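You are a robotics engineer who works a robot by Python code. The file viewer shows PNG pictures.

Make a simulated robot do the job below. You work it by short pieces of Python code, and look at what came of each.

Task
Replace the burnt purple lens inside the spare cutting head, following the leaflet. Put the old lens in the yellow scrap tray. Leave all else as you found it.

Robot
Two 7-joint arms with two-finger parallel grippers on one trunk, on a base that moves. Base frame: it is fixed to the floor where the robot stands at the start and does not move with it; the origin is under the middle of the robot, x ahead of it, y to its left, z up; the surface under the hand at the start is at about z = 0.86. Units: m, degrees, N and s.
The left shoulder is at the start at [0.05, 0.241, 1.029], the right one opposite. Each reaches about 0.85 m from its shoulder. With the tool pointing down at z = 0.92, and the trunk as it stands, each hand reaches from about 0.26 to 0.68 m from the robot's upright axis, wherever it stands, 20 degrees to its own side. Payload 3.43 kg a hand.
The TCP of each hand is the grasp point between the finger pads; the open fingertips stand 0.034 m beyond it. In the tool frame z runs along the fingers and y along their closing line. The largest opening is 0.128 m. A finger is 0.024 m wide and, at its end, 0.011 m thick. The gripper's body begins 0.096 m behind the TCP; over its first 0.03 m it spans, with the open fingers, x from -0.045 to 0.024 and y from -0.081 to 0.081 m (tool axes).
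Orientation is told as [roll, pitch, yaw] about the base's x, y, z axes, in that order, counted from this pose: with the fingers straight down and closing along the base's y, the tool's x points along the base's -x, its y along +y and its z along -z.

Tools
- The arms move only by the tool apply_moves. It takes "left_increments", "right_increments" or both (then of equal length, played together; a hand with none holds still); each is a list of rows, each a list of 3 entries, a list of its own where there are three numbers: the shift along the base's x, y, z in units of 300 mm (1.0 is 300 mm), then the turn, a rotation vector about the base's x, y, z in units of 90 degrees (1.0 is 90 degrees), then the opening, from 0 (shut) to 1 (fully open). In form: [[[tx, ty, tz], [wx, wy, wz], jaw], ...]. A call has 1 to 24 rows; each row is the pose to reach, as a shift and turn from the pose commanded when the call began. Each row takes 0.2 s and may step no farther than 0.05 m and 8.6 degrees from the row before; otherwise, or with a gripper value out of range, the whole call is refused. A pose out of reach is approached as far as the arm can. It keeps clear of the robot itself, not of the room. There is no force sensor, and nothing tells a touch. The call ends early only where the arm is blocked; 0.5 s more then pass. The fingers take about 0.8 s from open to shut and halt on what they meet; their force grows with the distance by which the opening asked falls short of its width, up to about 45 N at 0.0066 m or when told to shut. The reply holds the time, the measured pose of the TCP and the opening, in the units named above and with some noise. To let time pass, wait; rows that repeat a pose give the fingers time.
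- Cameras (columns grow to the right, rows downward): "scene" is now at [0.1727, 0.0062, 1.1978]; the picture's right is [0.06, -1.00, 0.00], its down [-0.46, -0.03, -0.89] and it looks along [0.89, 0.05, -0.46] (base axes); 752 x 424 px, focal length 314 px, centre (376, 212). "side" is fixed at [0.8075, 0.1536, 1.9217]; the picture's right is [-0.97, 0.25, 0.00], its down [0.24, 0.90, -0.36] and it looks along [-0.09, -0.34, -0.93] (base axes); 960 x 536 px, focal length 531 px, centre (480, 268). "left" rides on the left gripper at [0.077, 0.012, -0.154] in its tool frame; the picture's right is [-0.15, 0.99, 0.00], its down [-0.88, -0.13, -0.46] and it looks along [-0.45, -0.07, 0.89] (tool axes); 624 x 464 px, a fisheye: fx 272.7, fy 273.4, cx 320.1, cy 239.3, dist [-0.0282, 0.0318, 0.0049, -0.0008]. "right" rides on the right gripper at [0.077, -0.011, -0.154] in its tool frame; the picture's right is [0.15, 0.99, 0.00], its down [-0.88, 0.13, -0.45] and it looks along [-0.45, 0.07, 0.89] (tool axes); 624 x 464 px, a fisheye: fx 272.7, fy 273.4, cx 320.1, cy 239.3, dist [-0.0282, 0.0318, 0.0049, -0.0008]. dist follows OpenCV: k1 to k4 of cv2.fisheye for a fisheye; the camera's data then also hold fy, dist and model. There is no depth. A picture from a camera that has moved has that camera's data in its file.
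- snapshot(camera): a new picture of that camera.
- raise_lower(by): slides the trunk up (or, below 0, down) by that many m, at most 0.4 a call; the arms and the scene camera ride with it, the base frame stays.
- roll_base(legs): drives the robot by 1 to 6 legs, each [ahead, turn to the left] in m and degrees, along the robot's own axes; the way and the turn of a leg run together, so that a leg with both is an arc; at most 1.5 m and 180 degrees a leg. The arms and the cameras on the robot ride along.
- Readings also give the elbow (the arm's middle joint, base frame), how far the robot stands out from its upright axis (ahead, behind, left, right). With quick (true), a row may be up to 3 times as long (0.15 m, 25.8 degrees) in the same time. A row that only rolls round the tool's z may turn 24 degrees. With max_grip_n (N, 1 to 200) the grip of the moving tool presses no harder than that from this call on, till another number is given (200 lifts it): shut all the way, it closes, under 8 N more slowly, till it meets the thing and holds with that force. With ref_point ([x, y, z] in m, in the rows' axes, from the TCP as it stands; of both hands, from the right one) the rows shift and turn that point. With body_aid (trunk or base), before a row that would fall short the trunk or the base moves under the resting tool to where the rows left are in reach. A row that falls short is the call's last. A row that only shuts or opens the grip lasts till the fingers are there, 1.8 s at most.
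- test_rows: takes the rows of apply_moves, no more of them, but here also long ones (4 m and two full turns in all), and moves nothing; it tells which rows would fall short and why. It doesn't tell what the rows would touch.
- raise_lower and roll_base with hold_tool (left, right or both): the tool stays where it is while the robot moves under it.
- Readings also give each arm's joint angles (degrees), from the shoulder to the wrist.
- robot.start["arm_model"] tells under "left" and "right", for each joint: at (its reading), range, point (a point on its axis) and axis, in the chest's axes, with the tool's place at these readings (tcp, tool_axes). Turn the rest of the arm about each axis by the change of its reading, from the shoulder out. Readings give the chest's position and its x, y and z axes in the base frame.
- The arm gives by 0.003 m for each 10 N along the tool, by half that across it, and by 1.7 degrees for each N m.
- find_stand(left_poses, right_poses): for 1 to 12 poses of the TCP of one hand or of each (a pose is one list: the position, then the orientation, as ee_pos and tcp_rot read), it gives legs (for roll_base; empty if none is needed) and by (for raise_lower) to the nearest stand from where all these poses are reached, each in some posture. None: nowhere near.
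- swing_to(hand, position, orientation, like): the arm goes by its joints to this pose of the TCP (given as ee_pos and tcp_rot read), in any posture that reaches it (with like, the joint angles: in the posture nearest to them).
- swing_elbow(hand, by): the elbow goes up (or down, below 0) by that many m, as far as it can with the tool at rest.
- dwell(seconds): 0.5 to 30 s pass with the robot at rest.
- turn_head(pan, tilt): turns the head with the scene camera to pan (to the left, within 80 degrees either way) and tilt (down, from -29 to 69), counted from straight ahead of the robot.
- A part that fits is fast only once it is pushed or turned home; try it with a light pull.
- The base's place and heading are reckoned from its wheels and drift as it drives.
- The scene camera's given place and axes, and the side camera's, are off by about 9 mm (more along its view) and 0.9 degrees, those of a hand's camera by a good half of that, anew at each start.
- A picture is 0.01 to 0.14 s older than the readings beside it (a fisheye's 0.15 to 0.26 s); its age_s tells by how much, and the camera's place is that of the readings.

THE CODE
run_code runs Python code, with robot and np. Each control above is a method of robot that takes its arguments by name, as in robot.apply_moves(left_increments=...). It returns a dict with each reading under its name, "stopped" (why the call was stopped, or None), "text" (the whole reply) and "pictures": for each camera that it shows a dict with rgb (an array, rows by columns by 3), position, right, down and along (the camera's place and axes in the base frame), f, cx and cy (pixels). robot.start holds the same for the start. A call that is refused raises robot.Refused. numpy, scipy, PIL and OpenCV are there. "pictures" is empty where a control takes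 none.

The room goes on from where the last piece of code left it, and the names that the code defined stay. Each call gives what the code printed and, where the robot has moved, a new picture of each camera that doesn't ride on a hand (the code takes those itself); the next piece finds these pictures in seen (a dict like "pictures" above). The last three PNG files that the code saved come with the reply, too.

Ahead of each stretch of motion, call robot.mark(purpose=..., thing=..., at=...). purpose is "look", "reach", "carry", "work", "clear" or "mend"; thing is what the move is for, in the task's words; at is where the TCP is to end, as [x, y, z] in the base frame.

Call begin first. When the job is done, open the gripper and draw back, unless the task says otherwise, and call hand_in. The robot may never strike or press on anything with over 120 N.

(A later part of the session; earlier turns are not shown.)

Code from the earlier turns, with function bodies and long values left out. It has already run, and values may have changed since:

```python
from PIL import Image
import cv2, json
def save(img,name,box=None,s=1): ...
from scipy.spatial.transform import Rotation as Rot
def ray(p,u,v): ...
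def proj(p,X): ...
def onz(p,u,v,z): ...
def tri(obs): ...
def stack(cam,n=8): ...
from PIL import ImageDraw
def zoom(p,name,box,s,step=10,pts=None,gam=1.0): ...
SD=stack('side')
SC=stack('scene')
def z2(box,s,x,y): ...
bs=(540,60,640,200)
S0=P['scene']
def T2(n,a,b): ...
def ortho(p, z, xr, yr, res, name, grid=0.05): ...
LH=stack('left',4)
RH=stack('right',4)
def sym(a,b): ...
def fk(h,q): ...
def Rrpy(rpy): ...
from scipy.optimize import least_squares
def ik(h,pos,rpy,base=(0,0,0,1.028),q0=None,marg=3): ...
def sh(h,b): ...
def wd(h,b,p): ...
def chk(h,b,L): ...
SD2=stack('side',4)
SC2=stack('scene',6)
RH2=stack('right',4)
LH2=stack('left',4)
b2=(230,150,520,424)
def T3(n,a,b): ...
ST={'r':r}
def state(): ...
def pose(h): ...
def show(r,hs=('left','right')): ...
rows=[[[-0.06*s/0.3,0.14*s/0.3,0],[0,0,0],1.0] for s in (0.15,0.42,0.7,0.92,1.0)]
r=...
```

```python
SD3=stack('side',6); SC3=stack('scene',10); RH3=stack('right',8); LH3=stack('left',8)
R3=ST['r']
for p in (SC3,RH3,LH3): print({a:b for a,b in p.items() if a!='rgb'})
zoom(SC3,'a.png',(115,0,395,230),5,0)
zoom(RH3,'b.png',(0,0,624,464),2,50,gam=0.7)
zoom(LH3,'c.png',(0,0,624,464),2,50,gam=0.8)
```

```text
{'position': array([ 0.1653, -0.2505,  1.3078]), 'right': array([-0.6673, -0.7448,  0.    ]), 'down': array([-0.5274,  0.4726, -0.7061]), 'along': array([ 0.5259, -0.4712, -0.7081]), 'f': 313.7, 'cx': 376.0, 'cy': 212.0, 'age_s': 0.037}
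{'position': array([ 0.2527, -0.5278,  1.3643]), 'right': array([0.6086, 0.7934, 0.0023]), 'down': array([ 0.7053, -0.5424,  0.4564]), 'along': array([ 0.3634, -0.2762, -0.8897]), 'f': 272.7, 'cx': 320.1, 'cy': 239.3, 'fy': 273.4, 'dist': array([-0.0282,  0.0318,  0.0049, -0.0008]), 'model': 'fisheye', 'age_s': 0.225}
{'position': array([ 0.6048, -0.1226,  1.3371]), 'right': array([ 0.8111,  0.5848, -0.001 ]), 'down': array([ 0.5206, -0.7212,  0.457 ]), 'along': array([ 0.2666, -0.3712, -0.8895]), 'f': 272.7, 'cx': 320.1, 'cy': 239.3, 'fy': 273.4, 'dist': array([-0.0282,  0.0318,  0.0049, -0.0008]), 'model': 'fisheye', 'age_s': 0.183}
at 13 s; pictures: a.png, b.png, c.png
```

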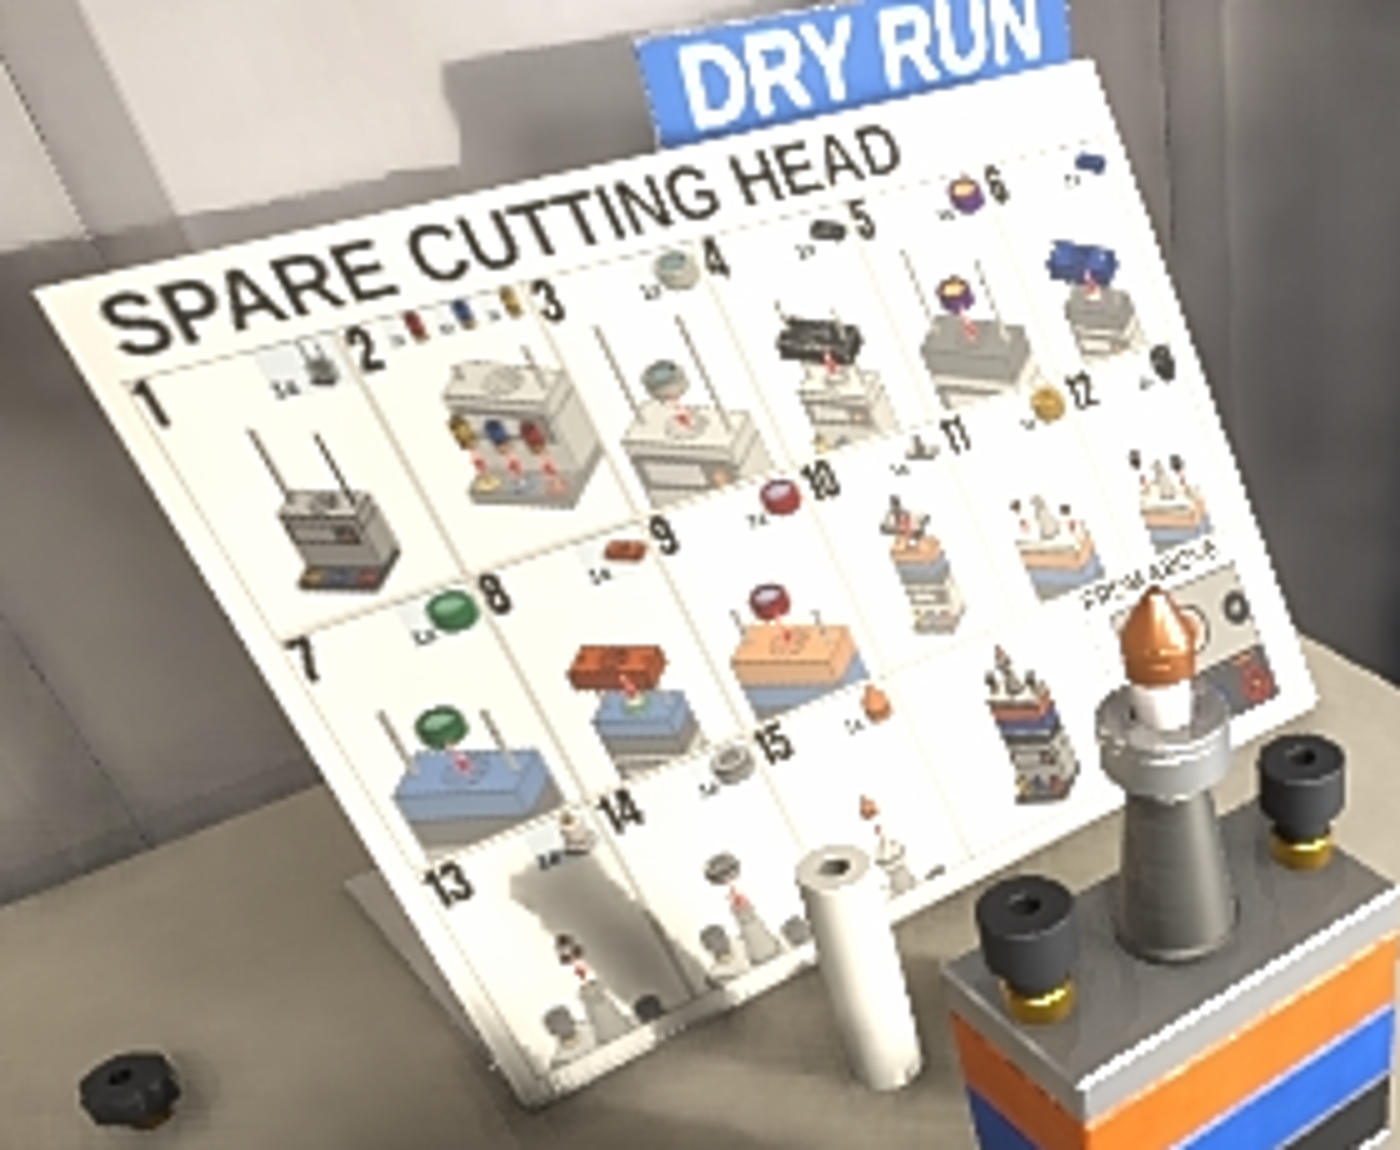

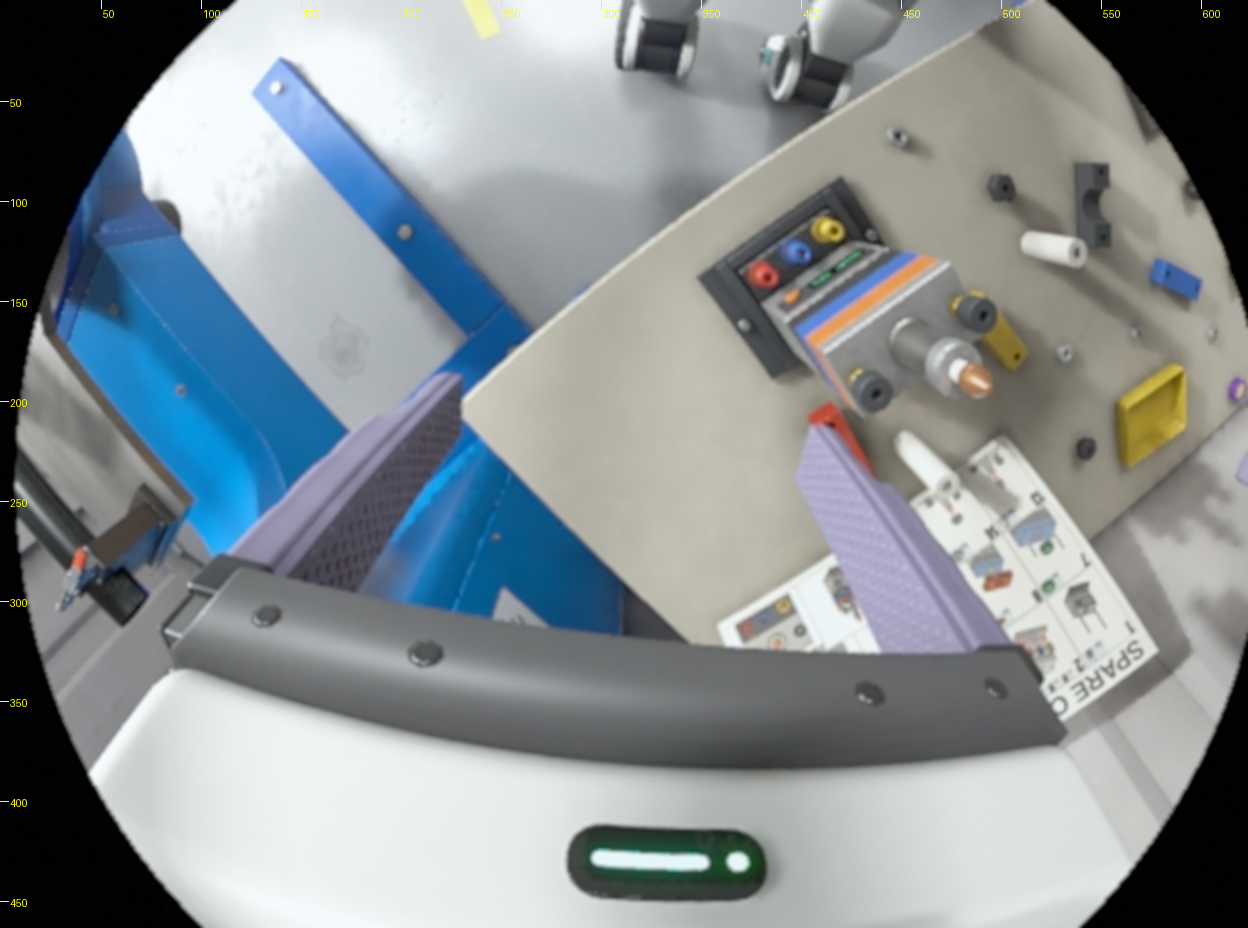

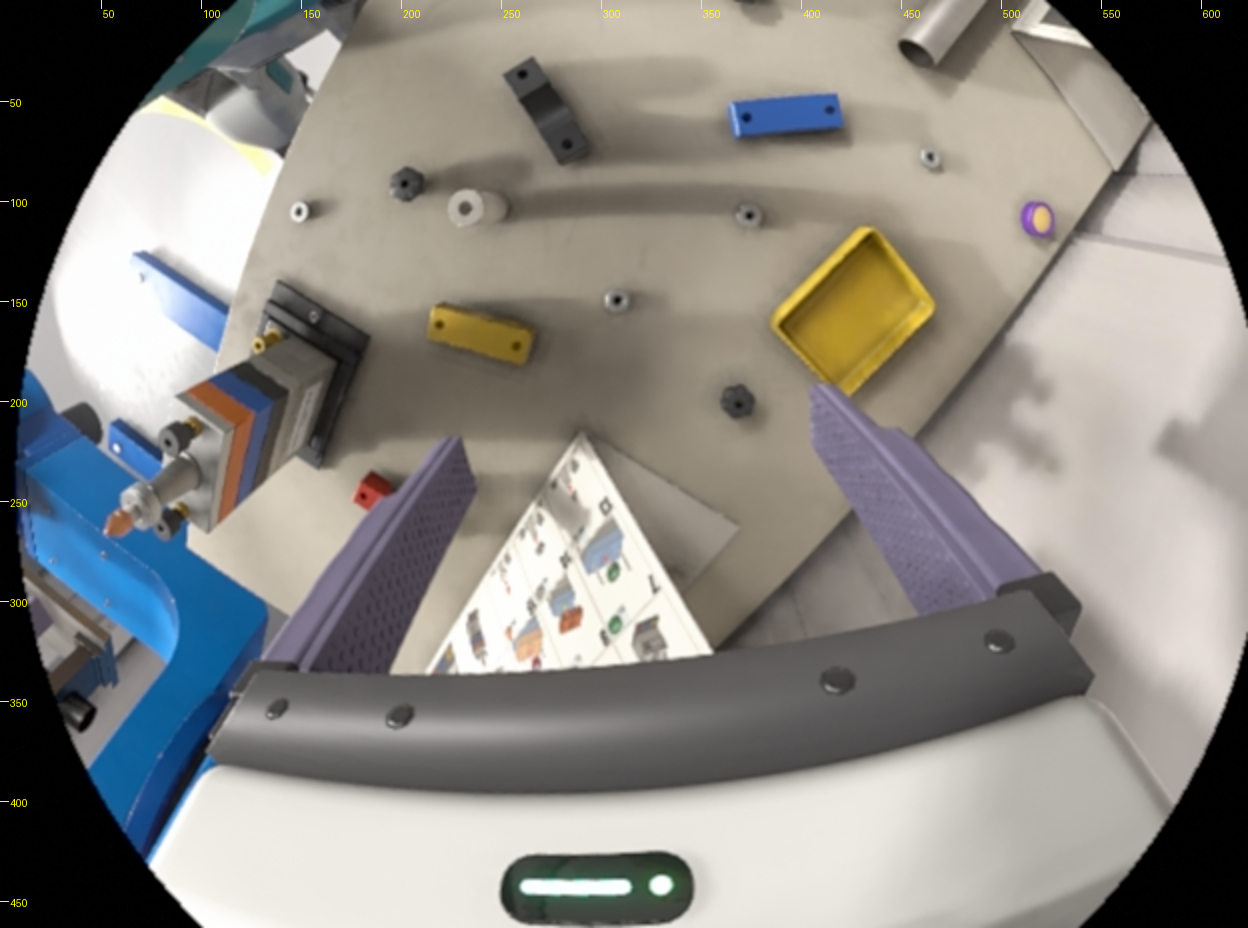

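```python
IM={'S0':(S0,'scene','A'),'SC':(SC,'scene','A'),'SC2':(SC2,'scene','A'),'RH':(RH,'right','A'),'LH':(LH,'left','A'),'RH2':(RH2,'right','A'),'LH2':(LH2,'left','A'),'SD':(SD,'side','A'),'SD2':(SD2,'side','A'),
    'SC3':(SC3,'scene','B'),'RH3':(RH3,'right','B'),'LH3':(LH3,'left','B')}
man={
'nutA':{'SC':(403.5,378),'RH':(210.5,27.5),'RH2':(239.5,47.5),'SC3':(305,380),'RH3':(449,67.5),'LH3':(149.5,105.5),'SD':(641,208)},
'nutB':{'SD':(517,276),'S0':(504,265),'SC':(237,288),'SC2':(251,348),'RH':(250.5,245.5),'RH2':(267,211),'SC3':(161,268),'RH3':(532.5,176),'LH3':(308,149.5)},
'nutC':{'SD':(513,339),'S0':(428,248),'SC':(144,308),'SC2':(168,372),'RH':(328.5,280.5),'RH2':(326.5,239.5),'SC3':(64,296),'LH3':(374,107)},
'nutD':{'SD':(487.5,431),'S0':(350,221),'SC2':(44,391),'RH2':(386,283.5),'LH3':(464.5,78)},
'star1':{'SD2':(613,245),'S0':(573,370),'SC':(307.5,354),'RH':(252.5,98),'RH2':(271.5,100),'SC3':(215,359),'RH3':(501,93.5),'LH3':(202,92)},
'w1':{'SD':(586,252),'S0':(542,288),'SC':(262,297),'SC2':(275.5,372),'RH':(249.5,166),'RH2':(270,147),'SC3':(163,308),'RH3':(538,126),'LH3':(232,103.5)},
'w2':{'SD':(501.5,155.5),'S0':(684,231),'SC':(355,207),'SC2':(356,265),'RH':(88,237.5),'RH2':(137.5,202.5),'SC3':(282,173),'RH3':(472.5,242.5)},
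'y1':{'SD':(558,218.5),'S0':(607,312),'SC':(325,287),'SC2':(329.5,350),'RH':(183.5,165),'RH2':(219,148),'SC3':(245,274),'LH3':(219.5,162)},
'y2':{'SD':(530,234),'S0':(566,278),'SC':(292,273.5),'SC2':(300,334),'SC3':(216,254),'LH3':(257.5,172.5),'RH3':(507.5,178)},
'k1':{'SD':(583,298),'S0':(466,297),'SC':(197,341),'RH':(318.5,189),'RH2':(318,165.5),'SC3':(114,346),'LH3':(283,72)},
'k2':{'SD2':(617,305),'S0':(452,332),'SC':(183,391),'RH':(352,143),'RH2':(342,132),'SC3':(87,408),'LH3':(260.5,37)},
'plugY':{'SD':(611.5,155.7),'SC':(444.5,293.3),'SC2':(436.5,362),'RH':(115,55),'RH2':(166,65),'SC3':(360,291),'RH3':(416,114.5),'LH3':(129,173)},
'plugB':{'SC':(458.5,283),'SC2':(449,350),'RH':(95.5,58.5),'SC3':(378,276),'RH3':(400.5,126)},
'plugR':{'SC':(471,274),'SC2':(461.5,339),'SC3':(395,263),'RH3':(383.5,137.5)},
'knobN':{'SD':(609.8,113.2),'SC2':(416.5,259.5),'RH2':(97.5,91.5),'SC3':(320,180.5),'RH3':(491,157),'LH3':(84,220.5)},
'knobF':{'SD':(594.3,78.2),'SC2':(450.5,241.5),'SC3':(375,151),'RH3':(437.5,196.5),'LH3':(80.5,264)},
'r1':{'SD':(528.5,141),'RH':(81.5,165.5),'RH2':(129,148)},
'r2':{'SD':(498,147.5),'SC':(382.5,230),'SC2':(382,282.5),'RH':(86,206.5),'RH2':(131.5,181),'LH3':(183,247.5)},
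'b1':{'SD':(548,362),'RH':(377.5,262),'RH2':(363,220),'LH3':(373,58.5),'SC':(89,344)},
'b2':{'SD':(533,395),'RH':(400,290.5),'RH2':(383.5,247),'LH3':(414.5,54.5),'SC':(34,343.5)},
'star2':{'SD':(600,403.5),'S0':(328,280),'RH':(449.5,228.5),'RH2':(419.5,198),'LH':(203.5,226)},
'star3':{'SD':(638.5,481),'S0':(227,286),'RH':(520.5,230),'RH2':(481.5,201),'LH':(309.5,191.5)},
'star4':{'SD':(451,285.5),'S0':(490,220),'SC':(216,247),'SC2':(229,302.5),'RH2':(257,271),'SC3':(139,215),'LH3':(368.5,200.5)},
}
def gray(p): return np.asarray(p['rgb'],float).mean(2)
def blob(p,u,v,rad=2.5,it=4):
    g=gray(p); 
    for _ in range(it):
        x0,y0=int(round(u)),int(round(v)); R=int(rad+2)
        ys,xs=np.mgrid[y0-R:y0+R+1,x0-R:x0+R+1]
        ys=np.clip(ys,0,g.shape[0]-1); xs=np.clip(xs,0,g.shape[1]-1)
        a=g[ys,xs]; m=np.hypot(xs-u,ys-v)<=rad+0.5
        lo=a[m].min(); hi=np.percentile(a[m],85)
        w=np.clip((hi+lo)/2+0.15*(hi-lo)-a,0,None)*m
        if w.sum()<=0: break
        u,v=(w*xs).sum()/w.sum(),(w*ys).sum()/w.sum()
    return u,v
OBS={}
def sheet(items,name,R=9,s=7,cols=10):
    W=(2*R+1)*s; rows=(len(items)+cols-1)//cols
    im=Image.new('RGB',(cols*W,rows*W)); d=ImageDraw.Draw(im)
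    for i,(lab,p,u,v) in enumerate(items):
        x0,y0=int(round(u)),int(round(v))
        a=(255*(np.clip(np.asarray(p['rgb'],float),0,255)/255)**0.7).astype(np.uint8)
        c=Image.fromarray(a).crop((x0-R,y0-R,x0+R+1,y0+R+1)).resize((W,W),Image.BICUBIC)
        X,Y=(i%cols)*W,(i//cols)*W; im.paste(c,(X,Y))
        x=X+(u-x0+R+.5)*s; y=Y+(v-y0+R+.5)*s
        d.ellipse([x-1.5,y-1.5,x+1.5,y+1.5],fill=(0,255,0)); d.text((X+2,Y+2),lab,fill=(255,255,0))
    im.save(name)
items=[]
for n,o in man.items():
    for k,(u,v) in o.items():
        uu,vv=blob(IM[k][0],u,v); OBS[(n,k)]=(uu,vv); items.append((n+' '+k,IM[k][0],uu,vv))
sheet(items[:80],'a.png'); sheet(items[80:],'b.png')
```

```text
at 13 s; pictures: a.png, b.png
```

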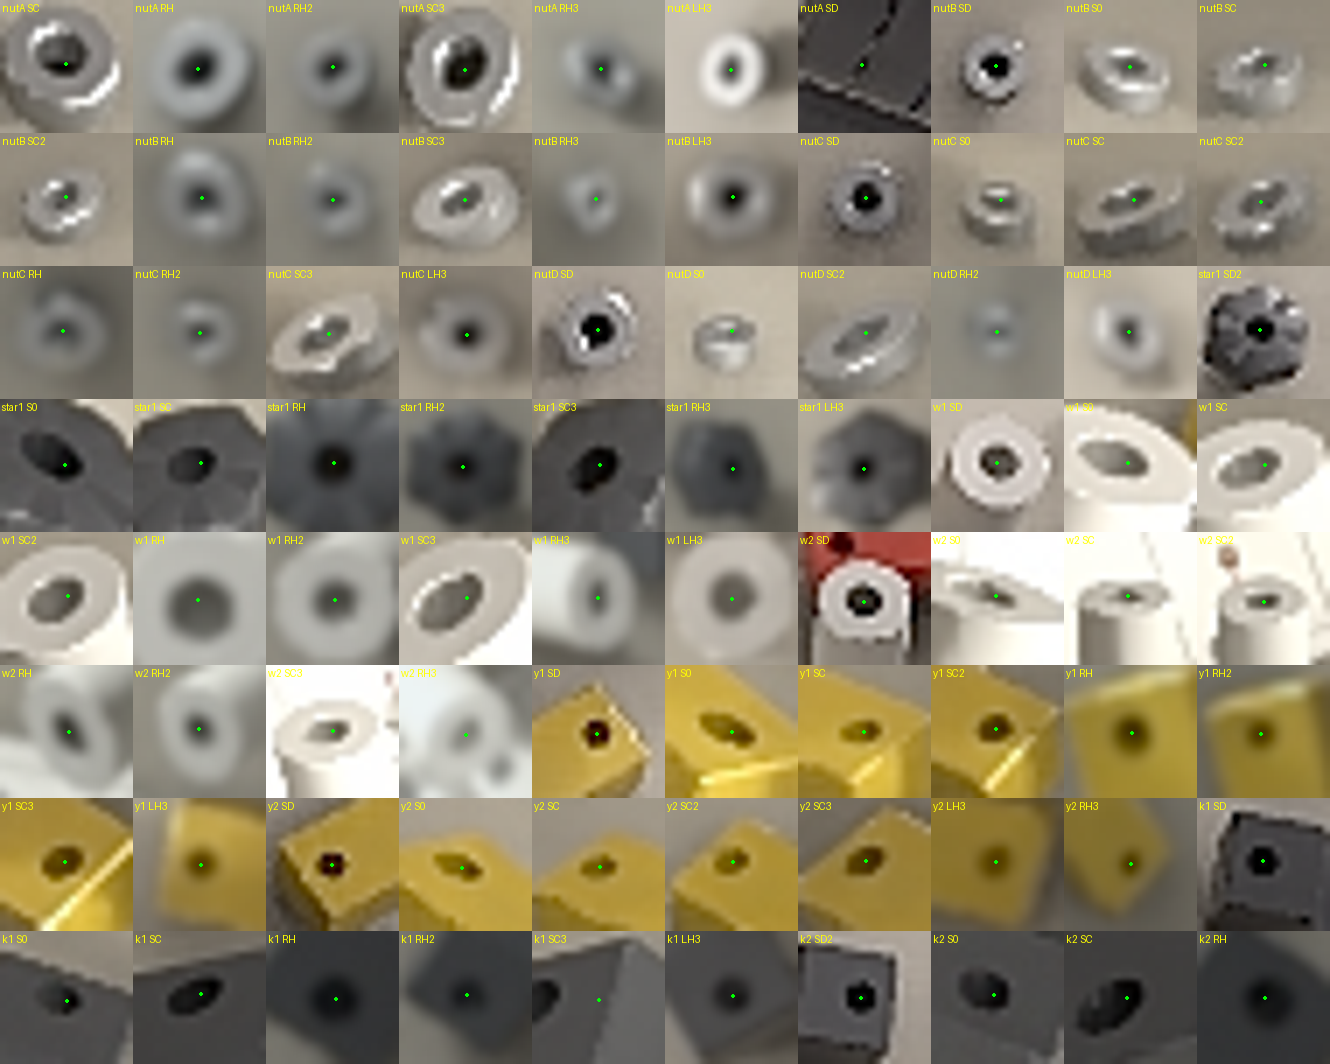

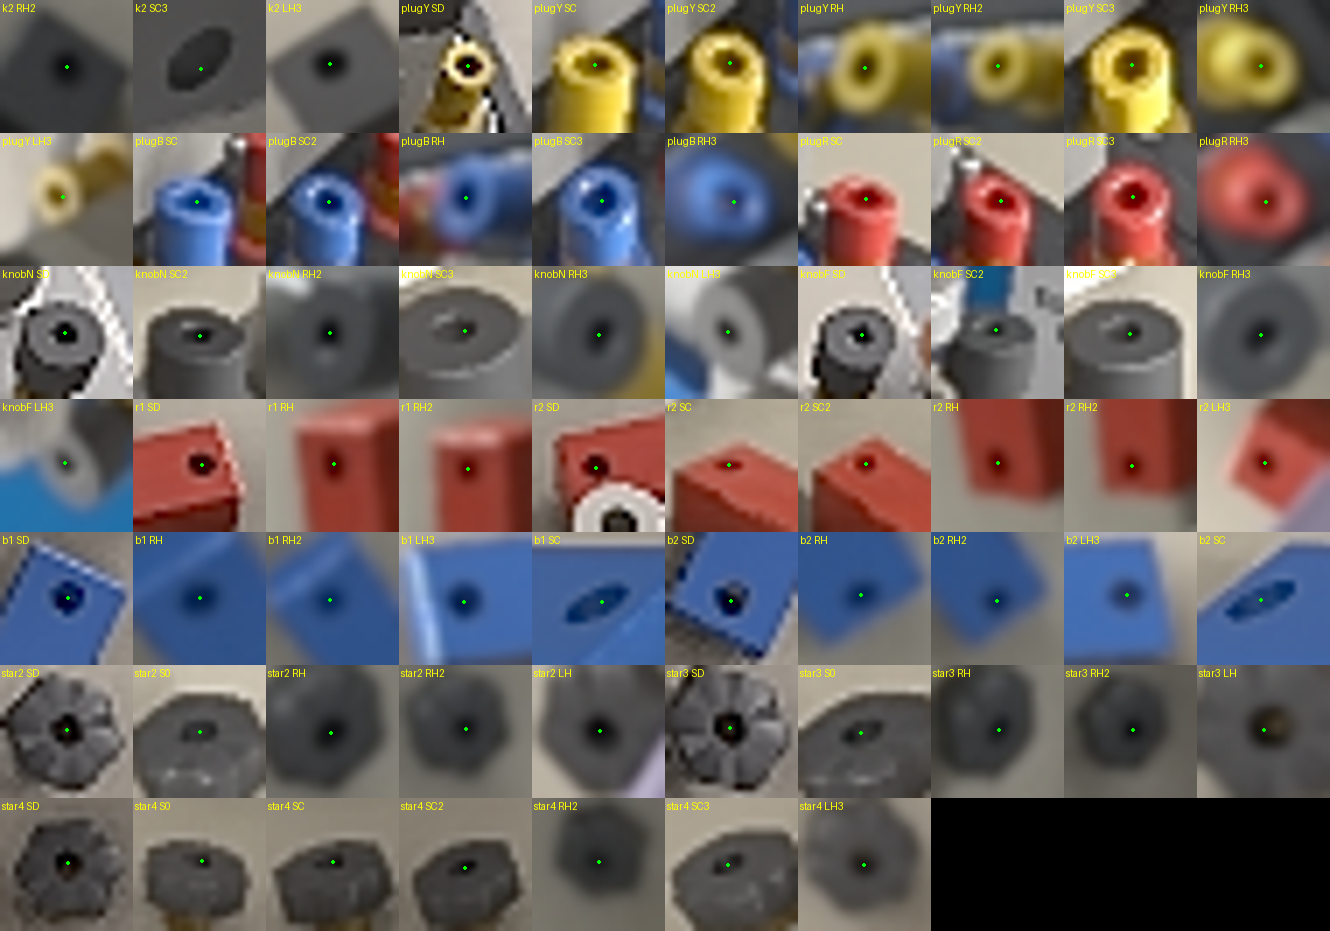

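```python
corr={('nutA','SC'):(-5,-10),('nutA','SC3'):(-5,-3),('nutB','S0'):(-3,-2),('nutB','SC'):(-4,-1),('nutB','SC2'):(-3,-1),('nutB','SC3'):(-6,0),('nutC','S0'):(-4,-2),('nutC','SC'):(-6,0),('nutC','SC2'):(-3,-2),('nutC','SC3'):(-5,0),('nutD','S0'):(-5,-2),
('star1','S0'):(-14,-9),('star1','SC'):(-9,2),('star1','SC3'):(-6,3),('w1','S0'):(-15,-4),('w1','SC'):(-15,3),('w1','SC2'):(-11,4),('w1','RH'):(2,9),('w1','SC3'):(-17,5),('w2','SC3'):(-6,1),('w2','S0'):(-3,-1),
('y1','S0'):(-5,-2),('y1','SC'):(-4,0),('y1','SC3'):(-3,0),('y2','S0'):(-4,-2),('k1','S0'):(-8,-3),('k1','SC'):(-6,2),('k2','S0'):(-9,-4),('k2','SC'):(-16,8),('k2','SC3'):(-2,-9),('b1','SC'):(-4,2),('star3','LH'):(7,-2),
('knobN','SC2'):(-4,-2),('knobN','SC3'):(-7,-3),('knobF','SC3'):(-7,-3),('knobN','SD'):(-2,1),('knobF','SD'):(-2,1),('plugY','SC'):(-2,0),('plugY','SC2'):(-3,-2),('plugR','SC'):(-3,-1),('plugR','SC2'):(-3,-1),('plugR','SC3'):(-2,0)}
for k,(a,b) in corr.items(): OBS[k]=(OBS[k][0]+a/7,OBS[k][1]+b/7)
for k in [('nutA','SD'),('k1','SC3'),('star1','RH3'),('knobF','SC2'),('w2','RH3')]: OBS.pop(k)
def multi(items,name,cols=2):
    ims=[]
    for p,box,s,gam in items:
        zoom(p,'/tmp/_t.png',box,s,10,gam=gam); ims.append(Image.open('/tmp/_t.png').copy())
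    W=max(i.width for i in ims); H=max(i.height for i in ims)
    im=Image.new('RGB',(W*cols,H*((len(ims)+cols-1)//cols)))
    for i,x in enumerate(ims): im.paste(x,((i%cols)*W,(i//cols)*H))
    im.save(name)
multi([(RH,(195,175,245,235),10,0.7),(RH,(385,200,435,260),10,0.7),(LH3,(200,205,250,265),10,0.7),(LH3,(390,180,440,240),10,0.7)],'a.png')
multi([(S0,(105,180,155,230),10,0.8),(S0,(215,180,265,230),10,0.8),(S0,(410,175,460,225),10,0.8),(S0,(535,180,585,230),10,0.8),(SC2,(60,240,110,290),10,0.8),(SC2,(220,190,270,240),10,0.8)],'b.png',3)
for h,p,rr in (('right',RH,robot.start),('left',LH3,R3)):
    t=np.array(rr[h+'_ee_pos']); R=Rrpy(rr[h+'_tcp_rot'])
    print(h,[np.round(proj(p,t+R@np.array([x,y,0.034])),1) for y in (-.064,.064) for x in (.012,-.012)])
for h in ('left','right'):
    rr=robot.start;t=np.array(rr[h+'_ee_pos']); R=Rrpy(rr[h+'_tcp_rot'])
    print('S0',h,[np.round(proj(S0,t+R@np.array([x,y,0.034])),1) for y in (.064,-.064) for x in (.012,-.012)])
```

```text
right [array([238.1, 192.6]), array([237.2, 222.2]), array([406.4, 216.3]), array([398.3, 243.7])]
left [array([233.6, 216.9]), array([241.7, 244.3]), array([401.7, 193.1]), array([402.6, 222.6])]
S0 left [array([139. , 219.6]), array([152.3, 210.9]), array([238.5, 222.5]), array([246.8, 213.6])]
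S0 right [array([440.9, 215.2]), array([438.4, 205.7]), array([559.8, 218.6]), array([550.3, 208.7])]
at 13 s; pictures: a.png, _t.png, b.png
```

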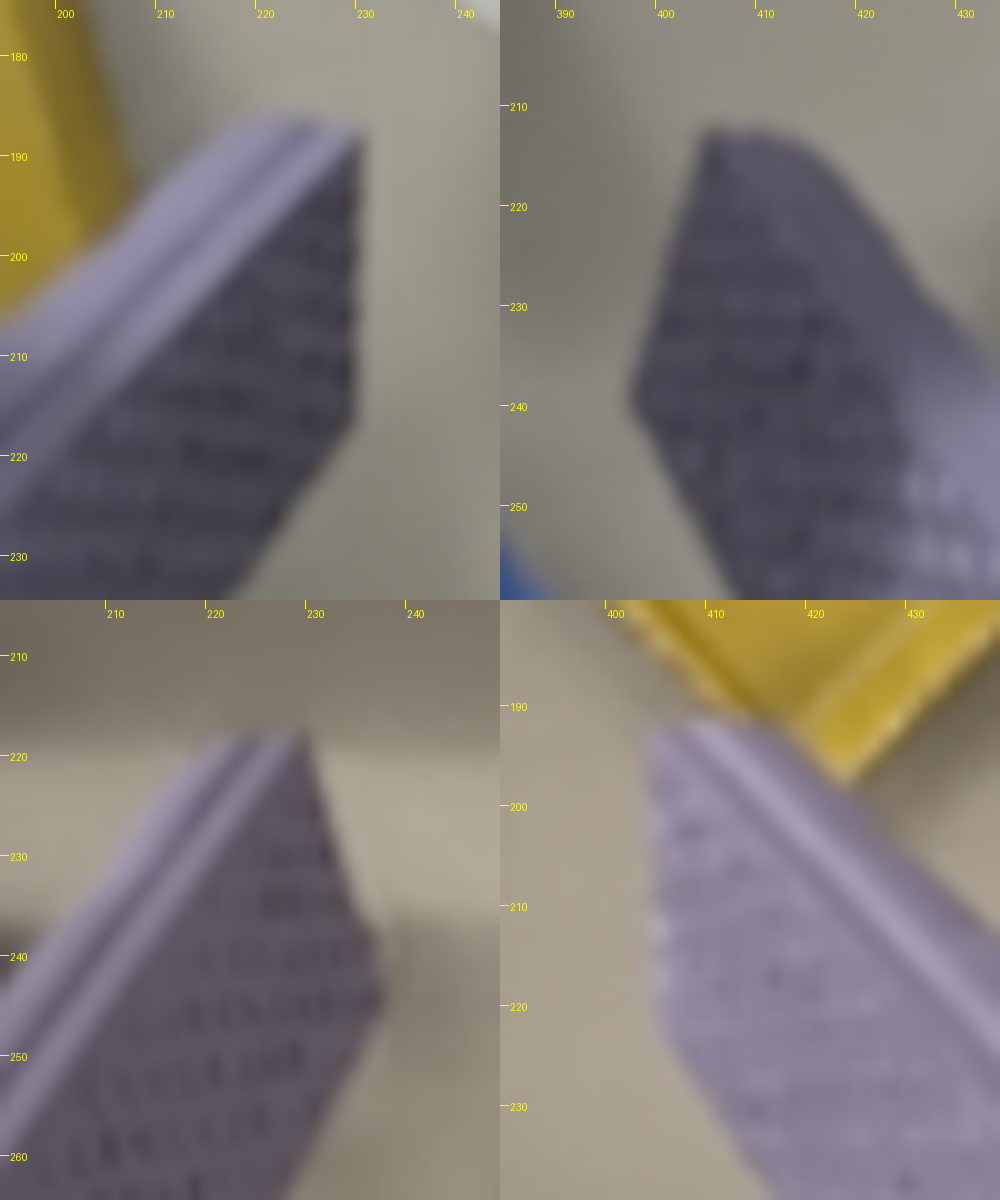

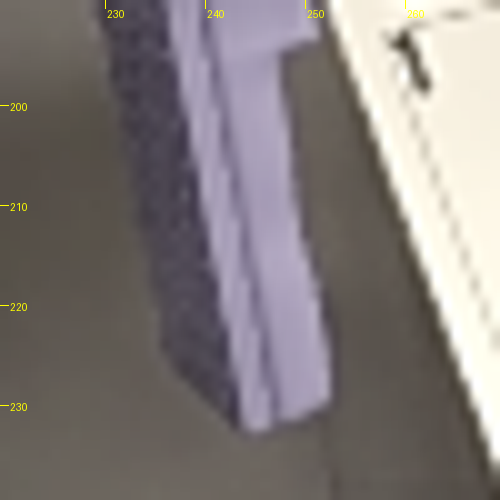

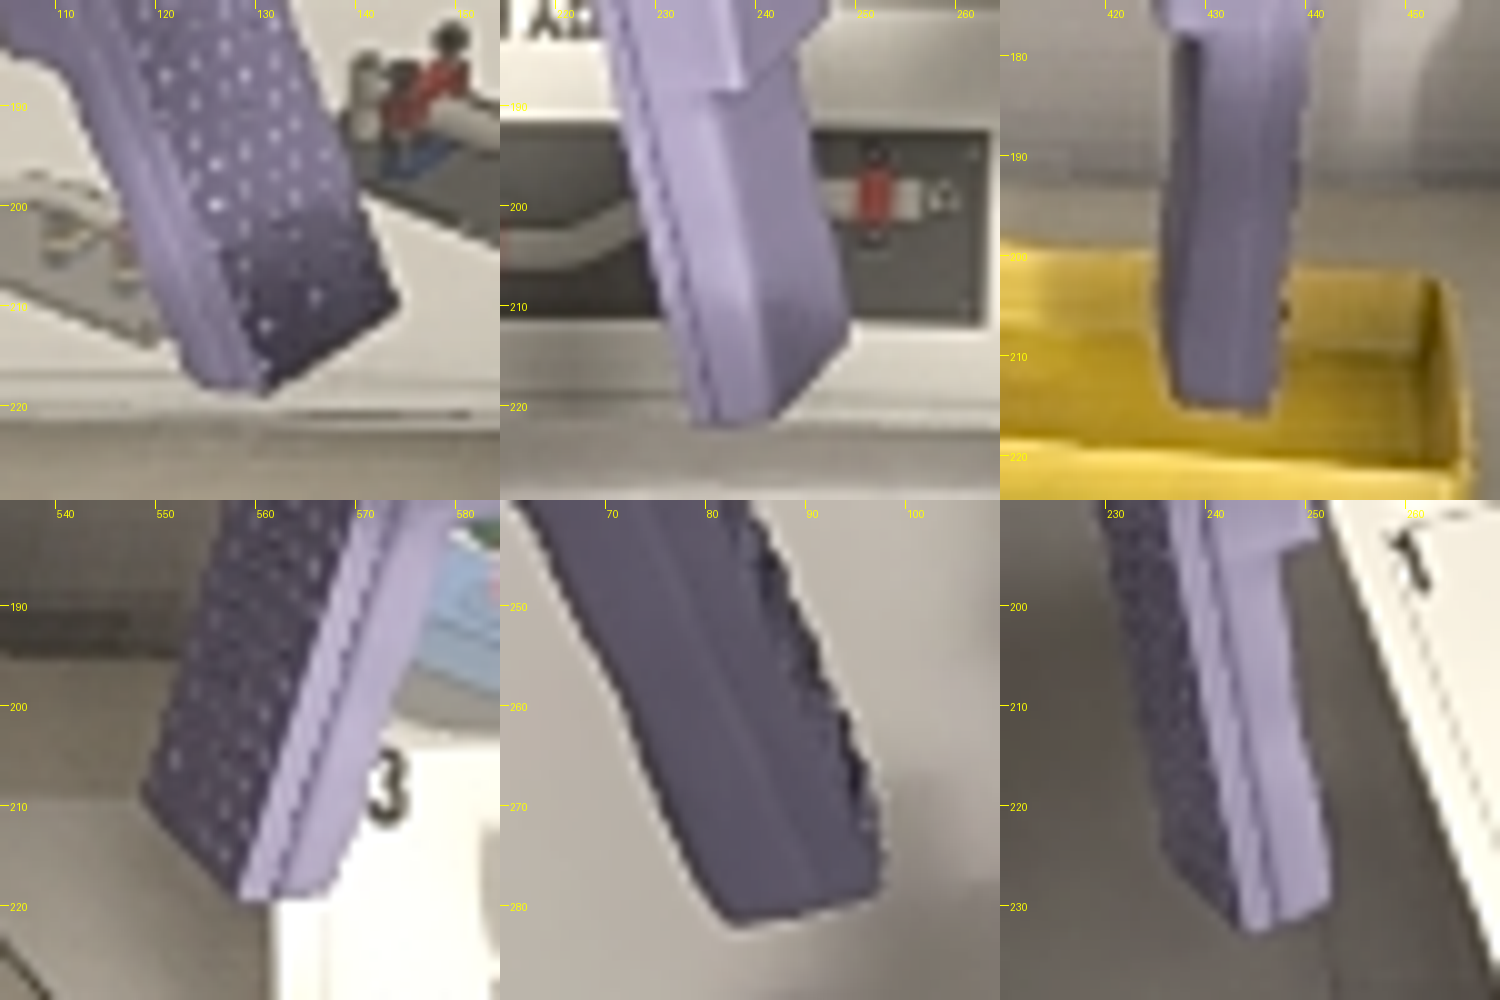

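```python
import os
def multi(items,name,cols=2):
    ims=[]
    for p,box,s,gam,*pts in items:
        zoom(p,'/tmp/_t.bmp',box,s,10,gam=gam,pts=pts[0] if pts else None); ims.append(Image.open('/tmp/_t.bmp').copy())
    W=max(i.width for i in ims); H=max(i.height for i in ims)
    im=Image.new('RGB',(W*cols,H*((len(ims)+cols-1)//cols)))
    for i,x in enumerate(ims): im.paste(x,((i%cols)*W,(i//cols)*H))
    im.save(name)
R2s={'right_ee_pos':[0.4963,-0.1118,1.2095],'right_tcp_rot':[0.1,-0.1,-0.1],'right_opening':0.128}
FO=[('RH',robot.start,'right',-1,1,231.0,187.2),('RH',robot.start,'right',-1,-1,230.2,217.0),('RH',robot.start,'right',1,1,405.0,211.8),('RH',robot.start,'right',1,-1,397.2,239.5),
('LH3',R3,'left',-1,1,230.3,217.3),('LH3',R3,'left',-1,-1,238.2,245.0),('LH3',R3,'left',1,1,404.0,192.0),('LH3',R3,'left',1,-1,405.3,222.0),
('S0',robot.start,'left',1,1,131.0,219.3),('S0',robot.start,'left',1,-1,144.8,210.0),('S0',robot.start,'left',-1,1,233.5,222.3),
('S0',robot.start,'right',1,1,436.5,216.3),('S0',robot.start,'right',-1,1,558.3,219.6),('S0',robot.start,'right',-1,-1,548.5,209.0),
('SC2',R2s,'right',-1,1,243.5,233),('SC2',R2s,'right',-1,-1,235.5,224.5)]
CAMS=['scene','right','left','side']
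def fixcam(p,c,drift=None):
    q=dict(p); M=np.stack([p['right'],p['down'],p['along']],1)
    U,_,Vt=np.linalg.svd(M); M=U@Vt
    pos=p['position']+M@c[:3]; M=M@Rot.from_rotvec(c[3:6]).as_matrix()
    if drift is not None:
        Rd=Rot.from_euler('z',drift[2]).as_matrix(); o=np.array([0.05,-0.14,0])
        pos=Rd@(pos-o)+o+np.array([drift[0],drift[1],0]); M=Rd@M
    q['position']=pos; q['right'],q['down'],q['along']=M.T
    return q
def BA(verbose=True):
    names=sorted({n for n,k in OBS}); names=[n for n in names if sum(1 for a,b in OBS if a==n)>=2]
    X0=np.array([tri([(IM[k][0],*OBS[(n2,k)]) for n2,k in OBS if n2==n])[0] for n in names])
    ims=list(IM)
    def unpack(x):
        C={c:x[6*i:6*i+6] for i,c in enumerate(CAMS)}; dr=x[24:27]; fg=x[27:30]
        J={k:x[30+6*i:36+6*i] for i,k in enumerate(ims)}
        return C,dr,fg,J,x[30+6*len(ims):].reshape(-1,3)
    def res(x,lab=False):
        C,dr,fg,J,X=unpack(x); out=[]; L=[]
        cams={k:fixcam(p,C[c]+J[k],dr if f=='A' else None) for k,(p,c,f) in IM.items()}
        for k in ims:
            ns=[n for n in names if (n,k) in OBS]
            if not ns: continue
            e=proj(cams[k],X[[names.index(n) for n in ns]])-np.array([OBS[(n,k)] for n in ns])
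            out+=list(e.ravel()/0.35); L+=[(n,k,ee) for n,ee in zip(ns,e)]
        for k,rr,h,sy,sx,u,v in FO:
            p,c,f=IM[k]; q=fixcam(p,C[c]+(J[k] if c=='scene' else 0))
            W=np.array(rr[h+'_ee_pos'])+Rrpy(rr[h+'_tcp_rot'])@np.array([sx*(0.012+fg[2]),sy*(rr[h+'_opening']/2+fg[0]),0.034+fg[1]])
            e=proj(q,W)-[u,v]; out+=list(e/0.5); L.append((h+'finger',k,e))
        for c in CAMS:
            s=1 if c in('scene','side') else 0.55
            out+=list(C[c][:3]/(0.007*s))+list(C[c][3:]/(np.radians(0.7)*s))
        out+=list(dr/[0.01,0.01,0.02])+list(fg/[0.002,0.001,0.0005])
        for k in ims:
            out+=list(J[k][:3]/(0.0004 if IM[k][1]!='side' else 1e-5))+list(J[k][3:]/(np.radians(0.06) if IM[k][1]!='side' else 1e-5))
        return L if lab else np.array(out)
    x0=np.r_[np.zeros(30+6*len(ims)),X0.ravel()]
    s=least_squares(res,x0,loss='soft_l1',f_scale=1.5,x_scale=0.001,max_nfev=30)
    C,dr,fg,J,X=unpack(s.x); L=res(s.x,True)
    if verbose:
        for c in CAMS: print(c,C[c][:3]*1000,np.degrees(C[c][3:]))
        print('drift',dr[:2]*1000,np.degrees(dr[2]),'finger',fg*1000)
        print('rms',np.sqrt(np.mean([e@e for _,_,e in L])),[(n,k,np.round(e,1)) for n,k,e in L if e@e>1.0])
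    return C,dr,fg,dict(zip(names,X)),J
CAL,DR,FG,PT,JJ=BA()
for n,x in PT.items(): print(n,x)
```

```text
scene [ 3.8693 -2.154   4.2382] [-0.1163  0.1813 -0.1488]
right [2.2351 2.5398 3.5336] [-0.2855  0.3043 -0.1204]
left [0.2432 0.0386 3.178 ] [-0.0374  0.0759  0.0645]
side [ 1.7592 -2.1451  6.0609] [-0.2003  0.3508  0.0097]
drift [ 1.0592 -0.66  ] 0.30066041628057 finger [ 1.0649 -0.6186 -0.0135]
rms 2.6718131895984234 [('r2', 'LH3', array([28.1, 18. ])), ('rightfinger', 'SC2', array([0.4, 1.1]))]
b1 [ 0.6213 -0.0003  0.881 ]
b2 [0.6699 0.0531 0.8808]
k1 [ 0.5217 -0.1046  0.8916]
k2 [ 0.4561 -0.0743  0.8918]
knobF [ 0.4097 -0.4743  1.0851]
knobN [ 0.4077 -0.3904  1.0849]
nutA [ 0.3227 -0.2765  0.8689]
nutB [ 0.6297 -0.1911  0.8695]
nutC [ 0.6752 -0.0643  0.8692]
nutD [0.7672 0.0936 0.8691]
plugB [ 0.3581 -0.4338  0.9083]
plugR [ 0.3595 -0.47    0.908 ]
plugY [ 0.3577 -0.3979  0.908 ]
r1 [ 0.5191 -0.4912  0.8907]
r2 [ 0.5899 -0.4912  0.8913]
star1 [ 0.4175 -0.2019  0.8835]
star2 [0.5504 0.0985 0.8834]
star3 [0.5271 0.2462 0.8832]
star4 [ 0.7682 -0.201   0.8833]
w1 [ 0.4928 -0.1849  0.9358]
w2 [ 0.604  -0.4269  0.9613]
y1 [ 0.5115 -0.2903  0.8865]
y2 [ 0.5804 -0.2695  0.8863]
at 13 s; pictures: none, as the robot has not moved
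```

```python
OBS[('r1','LH3')]=OBS.pop(('r2','LH3'))
CAL,DR,FG,PT,JJ=BA()
def cam(p,c): return fixcam(p,CAL[c])
sc3=fixcam(SC3,CAL['scene']+JJ['SC3']); rh3=fixcam(RH3,CAL['right']+JJ['RH3']); lh3=fixcam(LH3,CAL['left']+JJ['LH3'])
sc1=fixcam(SC,CAL['scene']+JJ['SC'],DR); sc2=fixcam(SC2,CAL['scene']+JJ['SC2'],DR); sd=fixcam(SD,CAL['side'],DR); s0=fixcam(S0,CAL['scene']+JJ['S0'],DR)
print(PT['knobN'],PT['knobF'])
HC=(PT['knobN']+PT['knobF'])/2; HC[2]=0
ang=np.radians(1.4); EX=np.array([np.cos(ang),np.sin(ang),0]); EY=np.array([-np.sin(ang),np.cos(ang),0]); EZ=np.array([0,0,1.])
def H(a,b,z): return HC+a*EX+b*EY+z*EZ
def toH(X): d=X-HC; return np.array([d@EX,d@EY,d[2]])
def circ(c,r,n=36): return np.array([c+r*np.array([np.cos(t),np.sin(t),0]) for t in np.linspace(0,2*np.pi,n,endpoint=False)])
def faceview(p,name,a=None,b=None,rng=(-0.07,0.07),zr=(0.94,1.16),res=0.0002,gam=0.7):
    zs=np.arange(zr[1],zr[0],-res); ts=np.arange(rng[1],rng[0],-res)
    Z,T=np.meshgrid(zs,ts,indexing='ij')
    W=HC+(a*EX+T[...,None]*EY if a is not None else b*EY+T[...,None]*EX)+Z[...,None]*EZ
    uv=proj(p,W).astype(np.float32)
    im=cv2.remap(np.asarray(p['rgb'],np.float32),uv[...,0],uv[...,1],cv2.INTER_CUBIC)
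    im=Image.fromarray((255*(np.clip(im,0,255)/255)**gam).astype(np.uint8)); d=ImageDraw.Draw(im,'RGBA')
    for z in np.arange(np.ceil(zr[0]/0.01)*0.01,zr[1],0.01):
        r=(zr[1]-z)/res; d.line([0,r,im.width,r],fill=(0,255,255,60)); d.text((2,r-10),'%.2f'%z,fill=(255,255,0))
    for t in np.arange(np.ceil(rng[0]/0.01)*0.01,rng[1],0.01):
        c=(rng[1]-t)/res; d.line([c,0,c,im.height],fill=(0,255,255,60)); d.text((c+2,2),'%.0f'%(t*1000),fill=(255,255,0))
    if name: im.save(name)
    return im
def hcat(ims,name):
    im=Image.new('RGB',(sum(i.width for i in ims),max(i.height for i in ims))); x=0
    for i in ims: im.paste(i,(x,0)); x+=i.width
    im.save(name)
hcat([faceview(sc3,None,a=-0.028),faceview(sc1,None,a=-0.028)],'a.png')
zoom(sc3,'b.png',(295,110,405,260),8,10,gam=0.7)
zoom(sc1,'c.png',(395,160,475,230),12,5,gam=0.7)
```

```text
scene [ 3.8845 -2.1795  4.2818] [-0.1292  0.1777 -0.1537]
right [2.2448 2.4763 3.594 ] [-0.2933  0.306  -0.1385]
left [0.2852 0.2055 3.3527] [0.0191 0.0624 0.072 ]
side [ 2.8798 -1.9706  5.7427] [-0.1948  0.2848 -0.0041]
drift [ 0.9485 -0.6138] 0.314153911106144 finger [ 1.054  -0.5515 -0.0169]
rms 0.2715191589430499 [('rightfinger', 'SC2', array([0.4, 1.2]))]
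[ 0.4077 -0.3904  1.0848] [ 0.4097 -0.4742  1.085 ]
at 13 s; pictures: a.png, b.png, c.png
```

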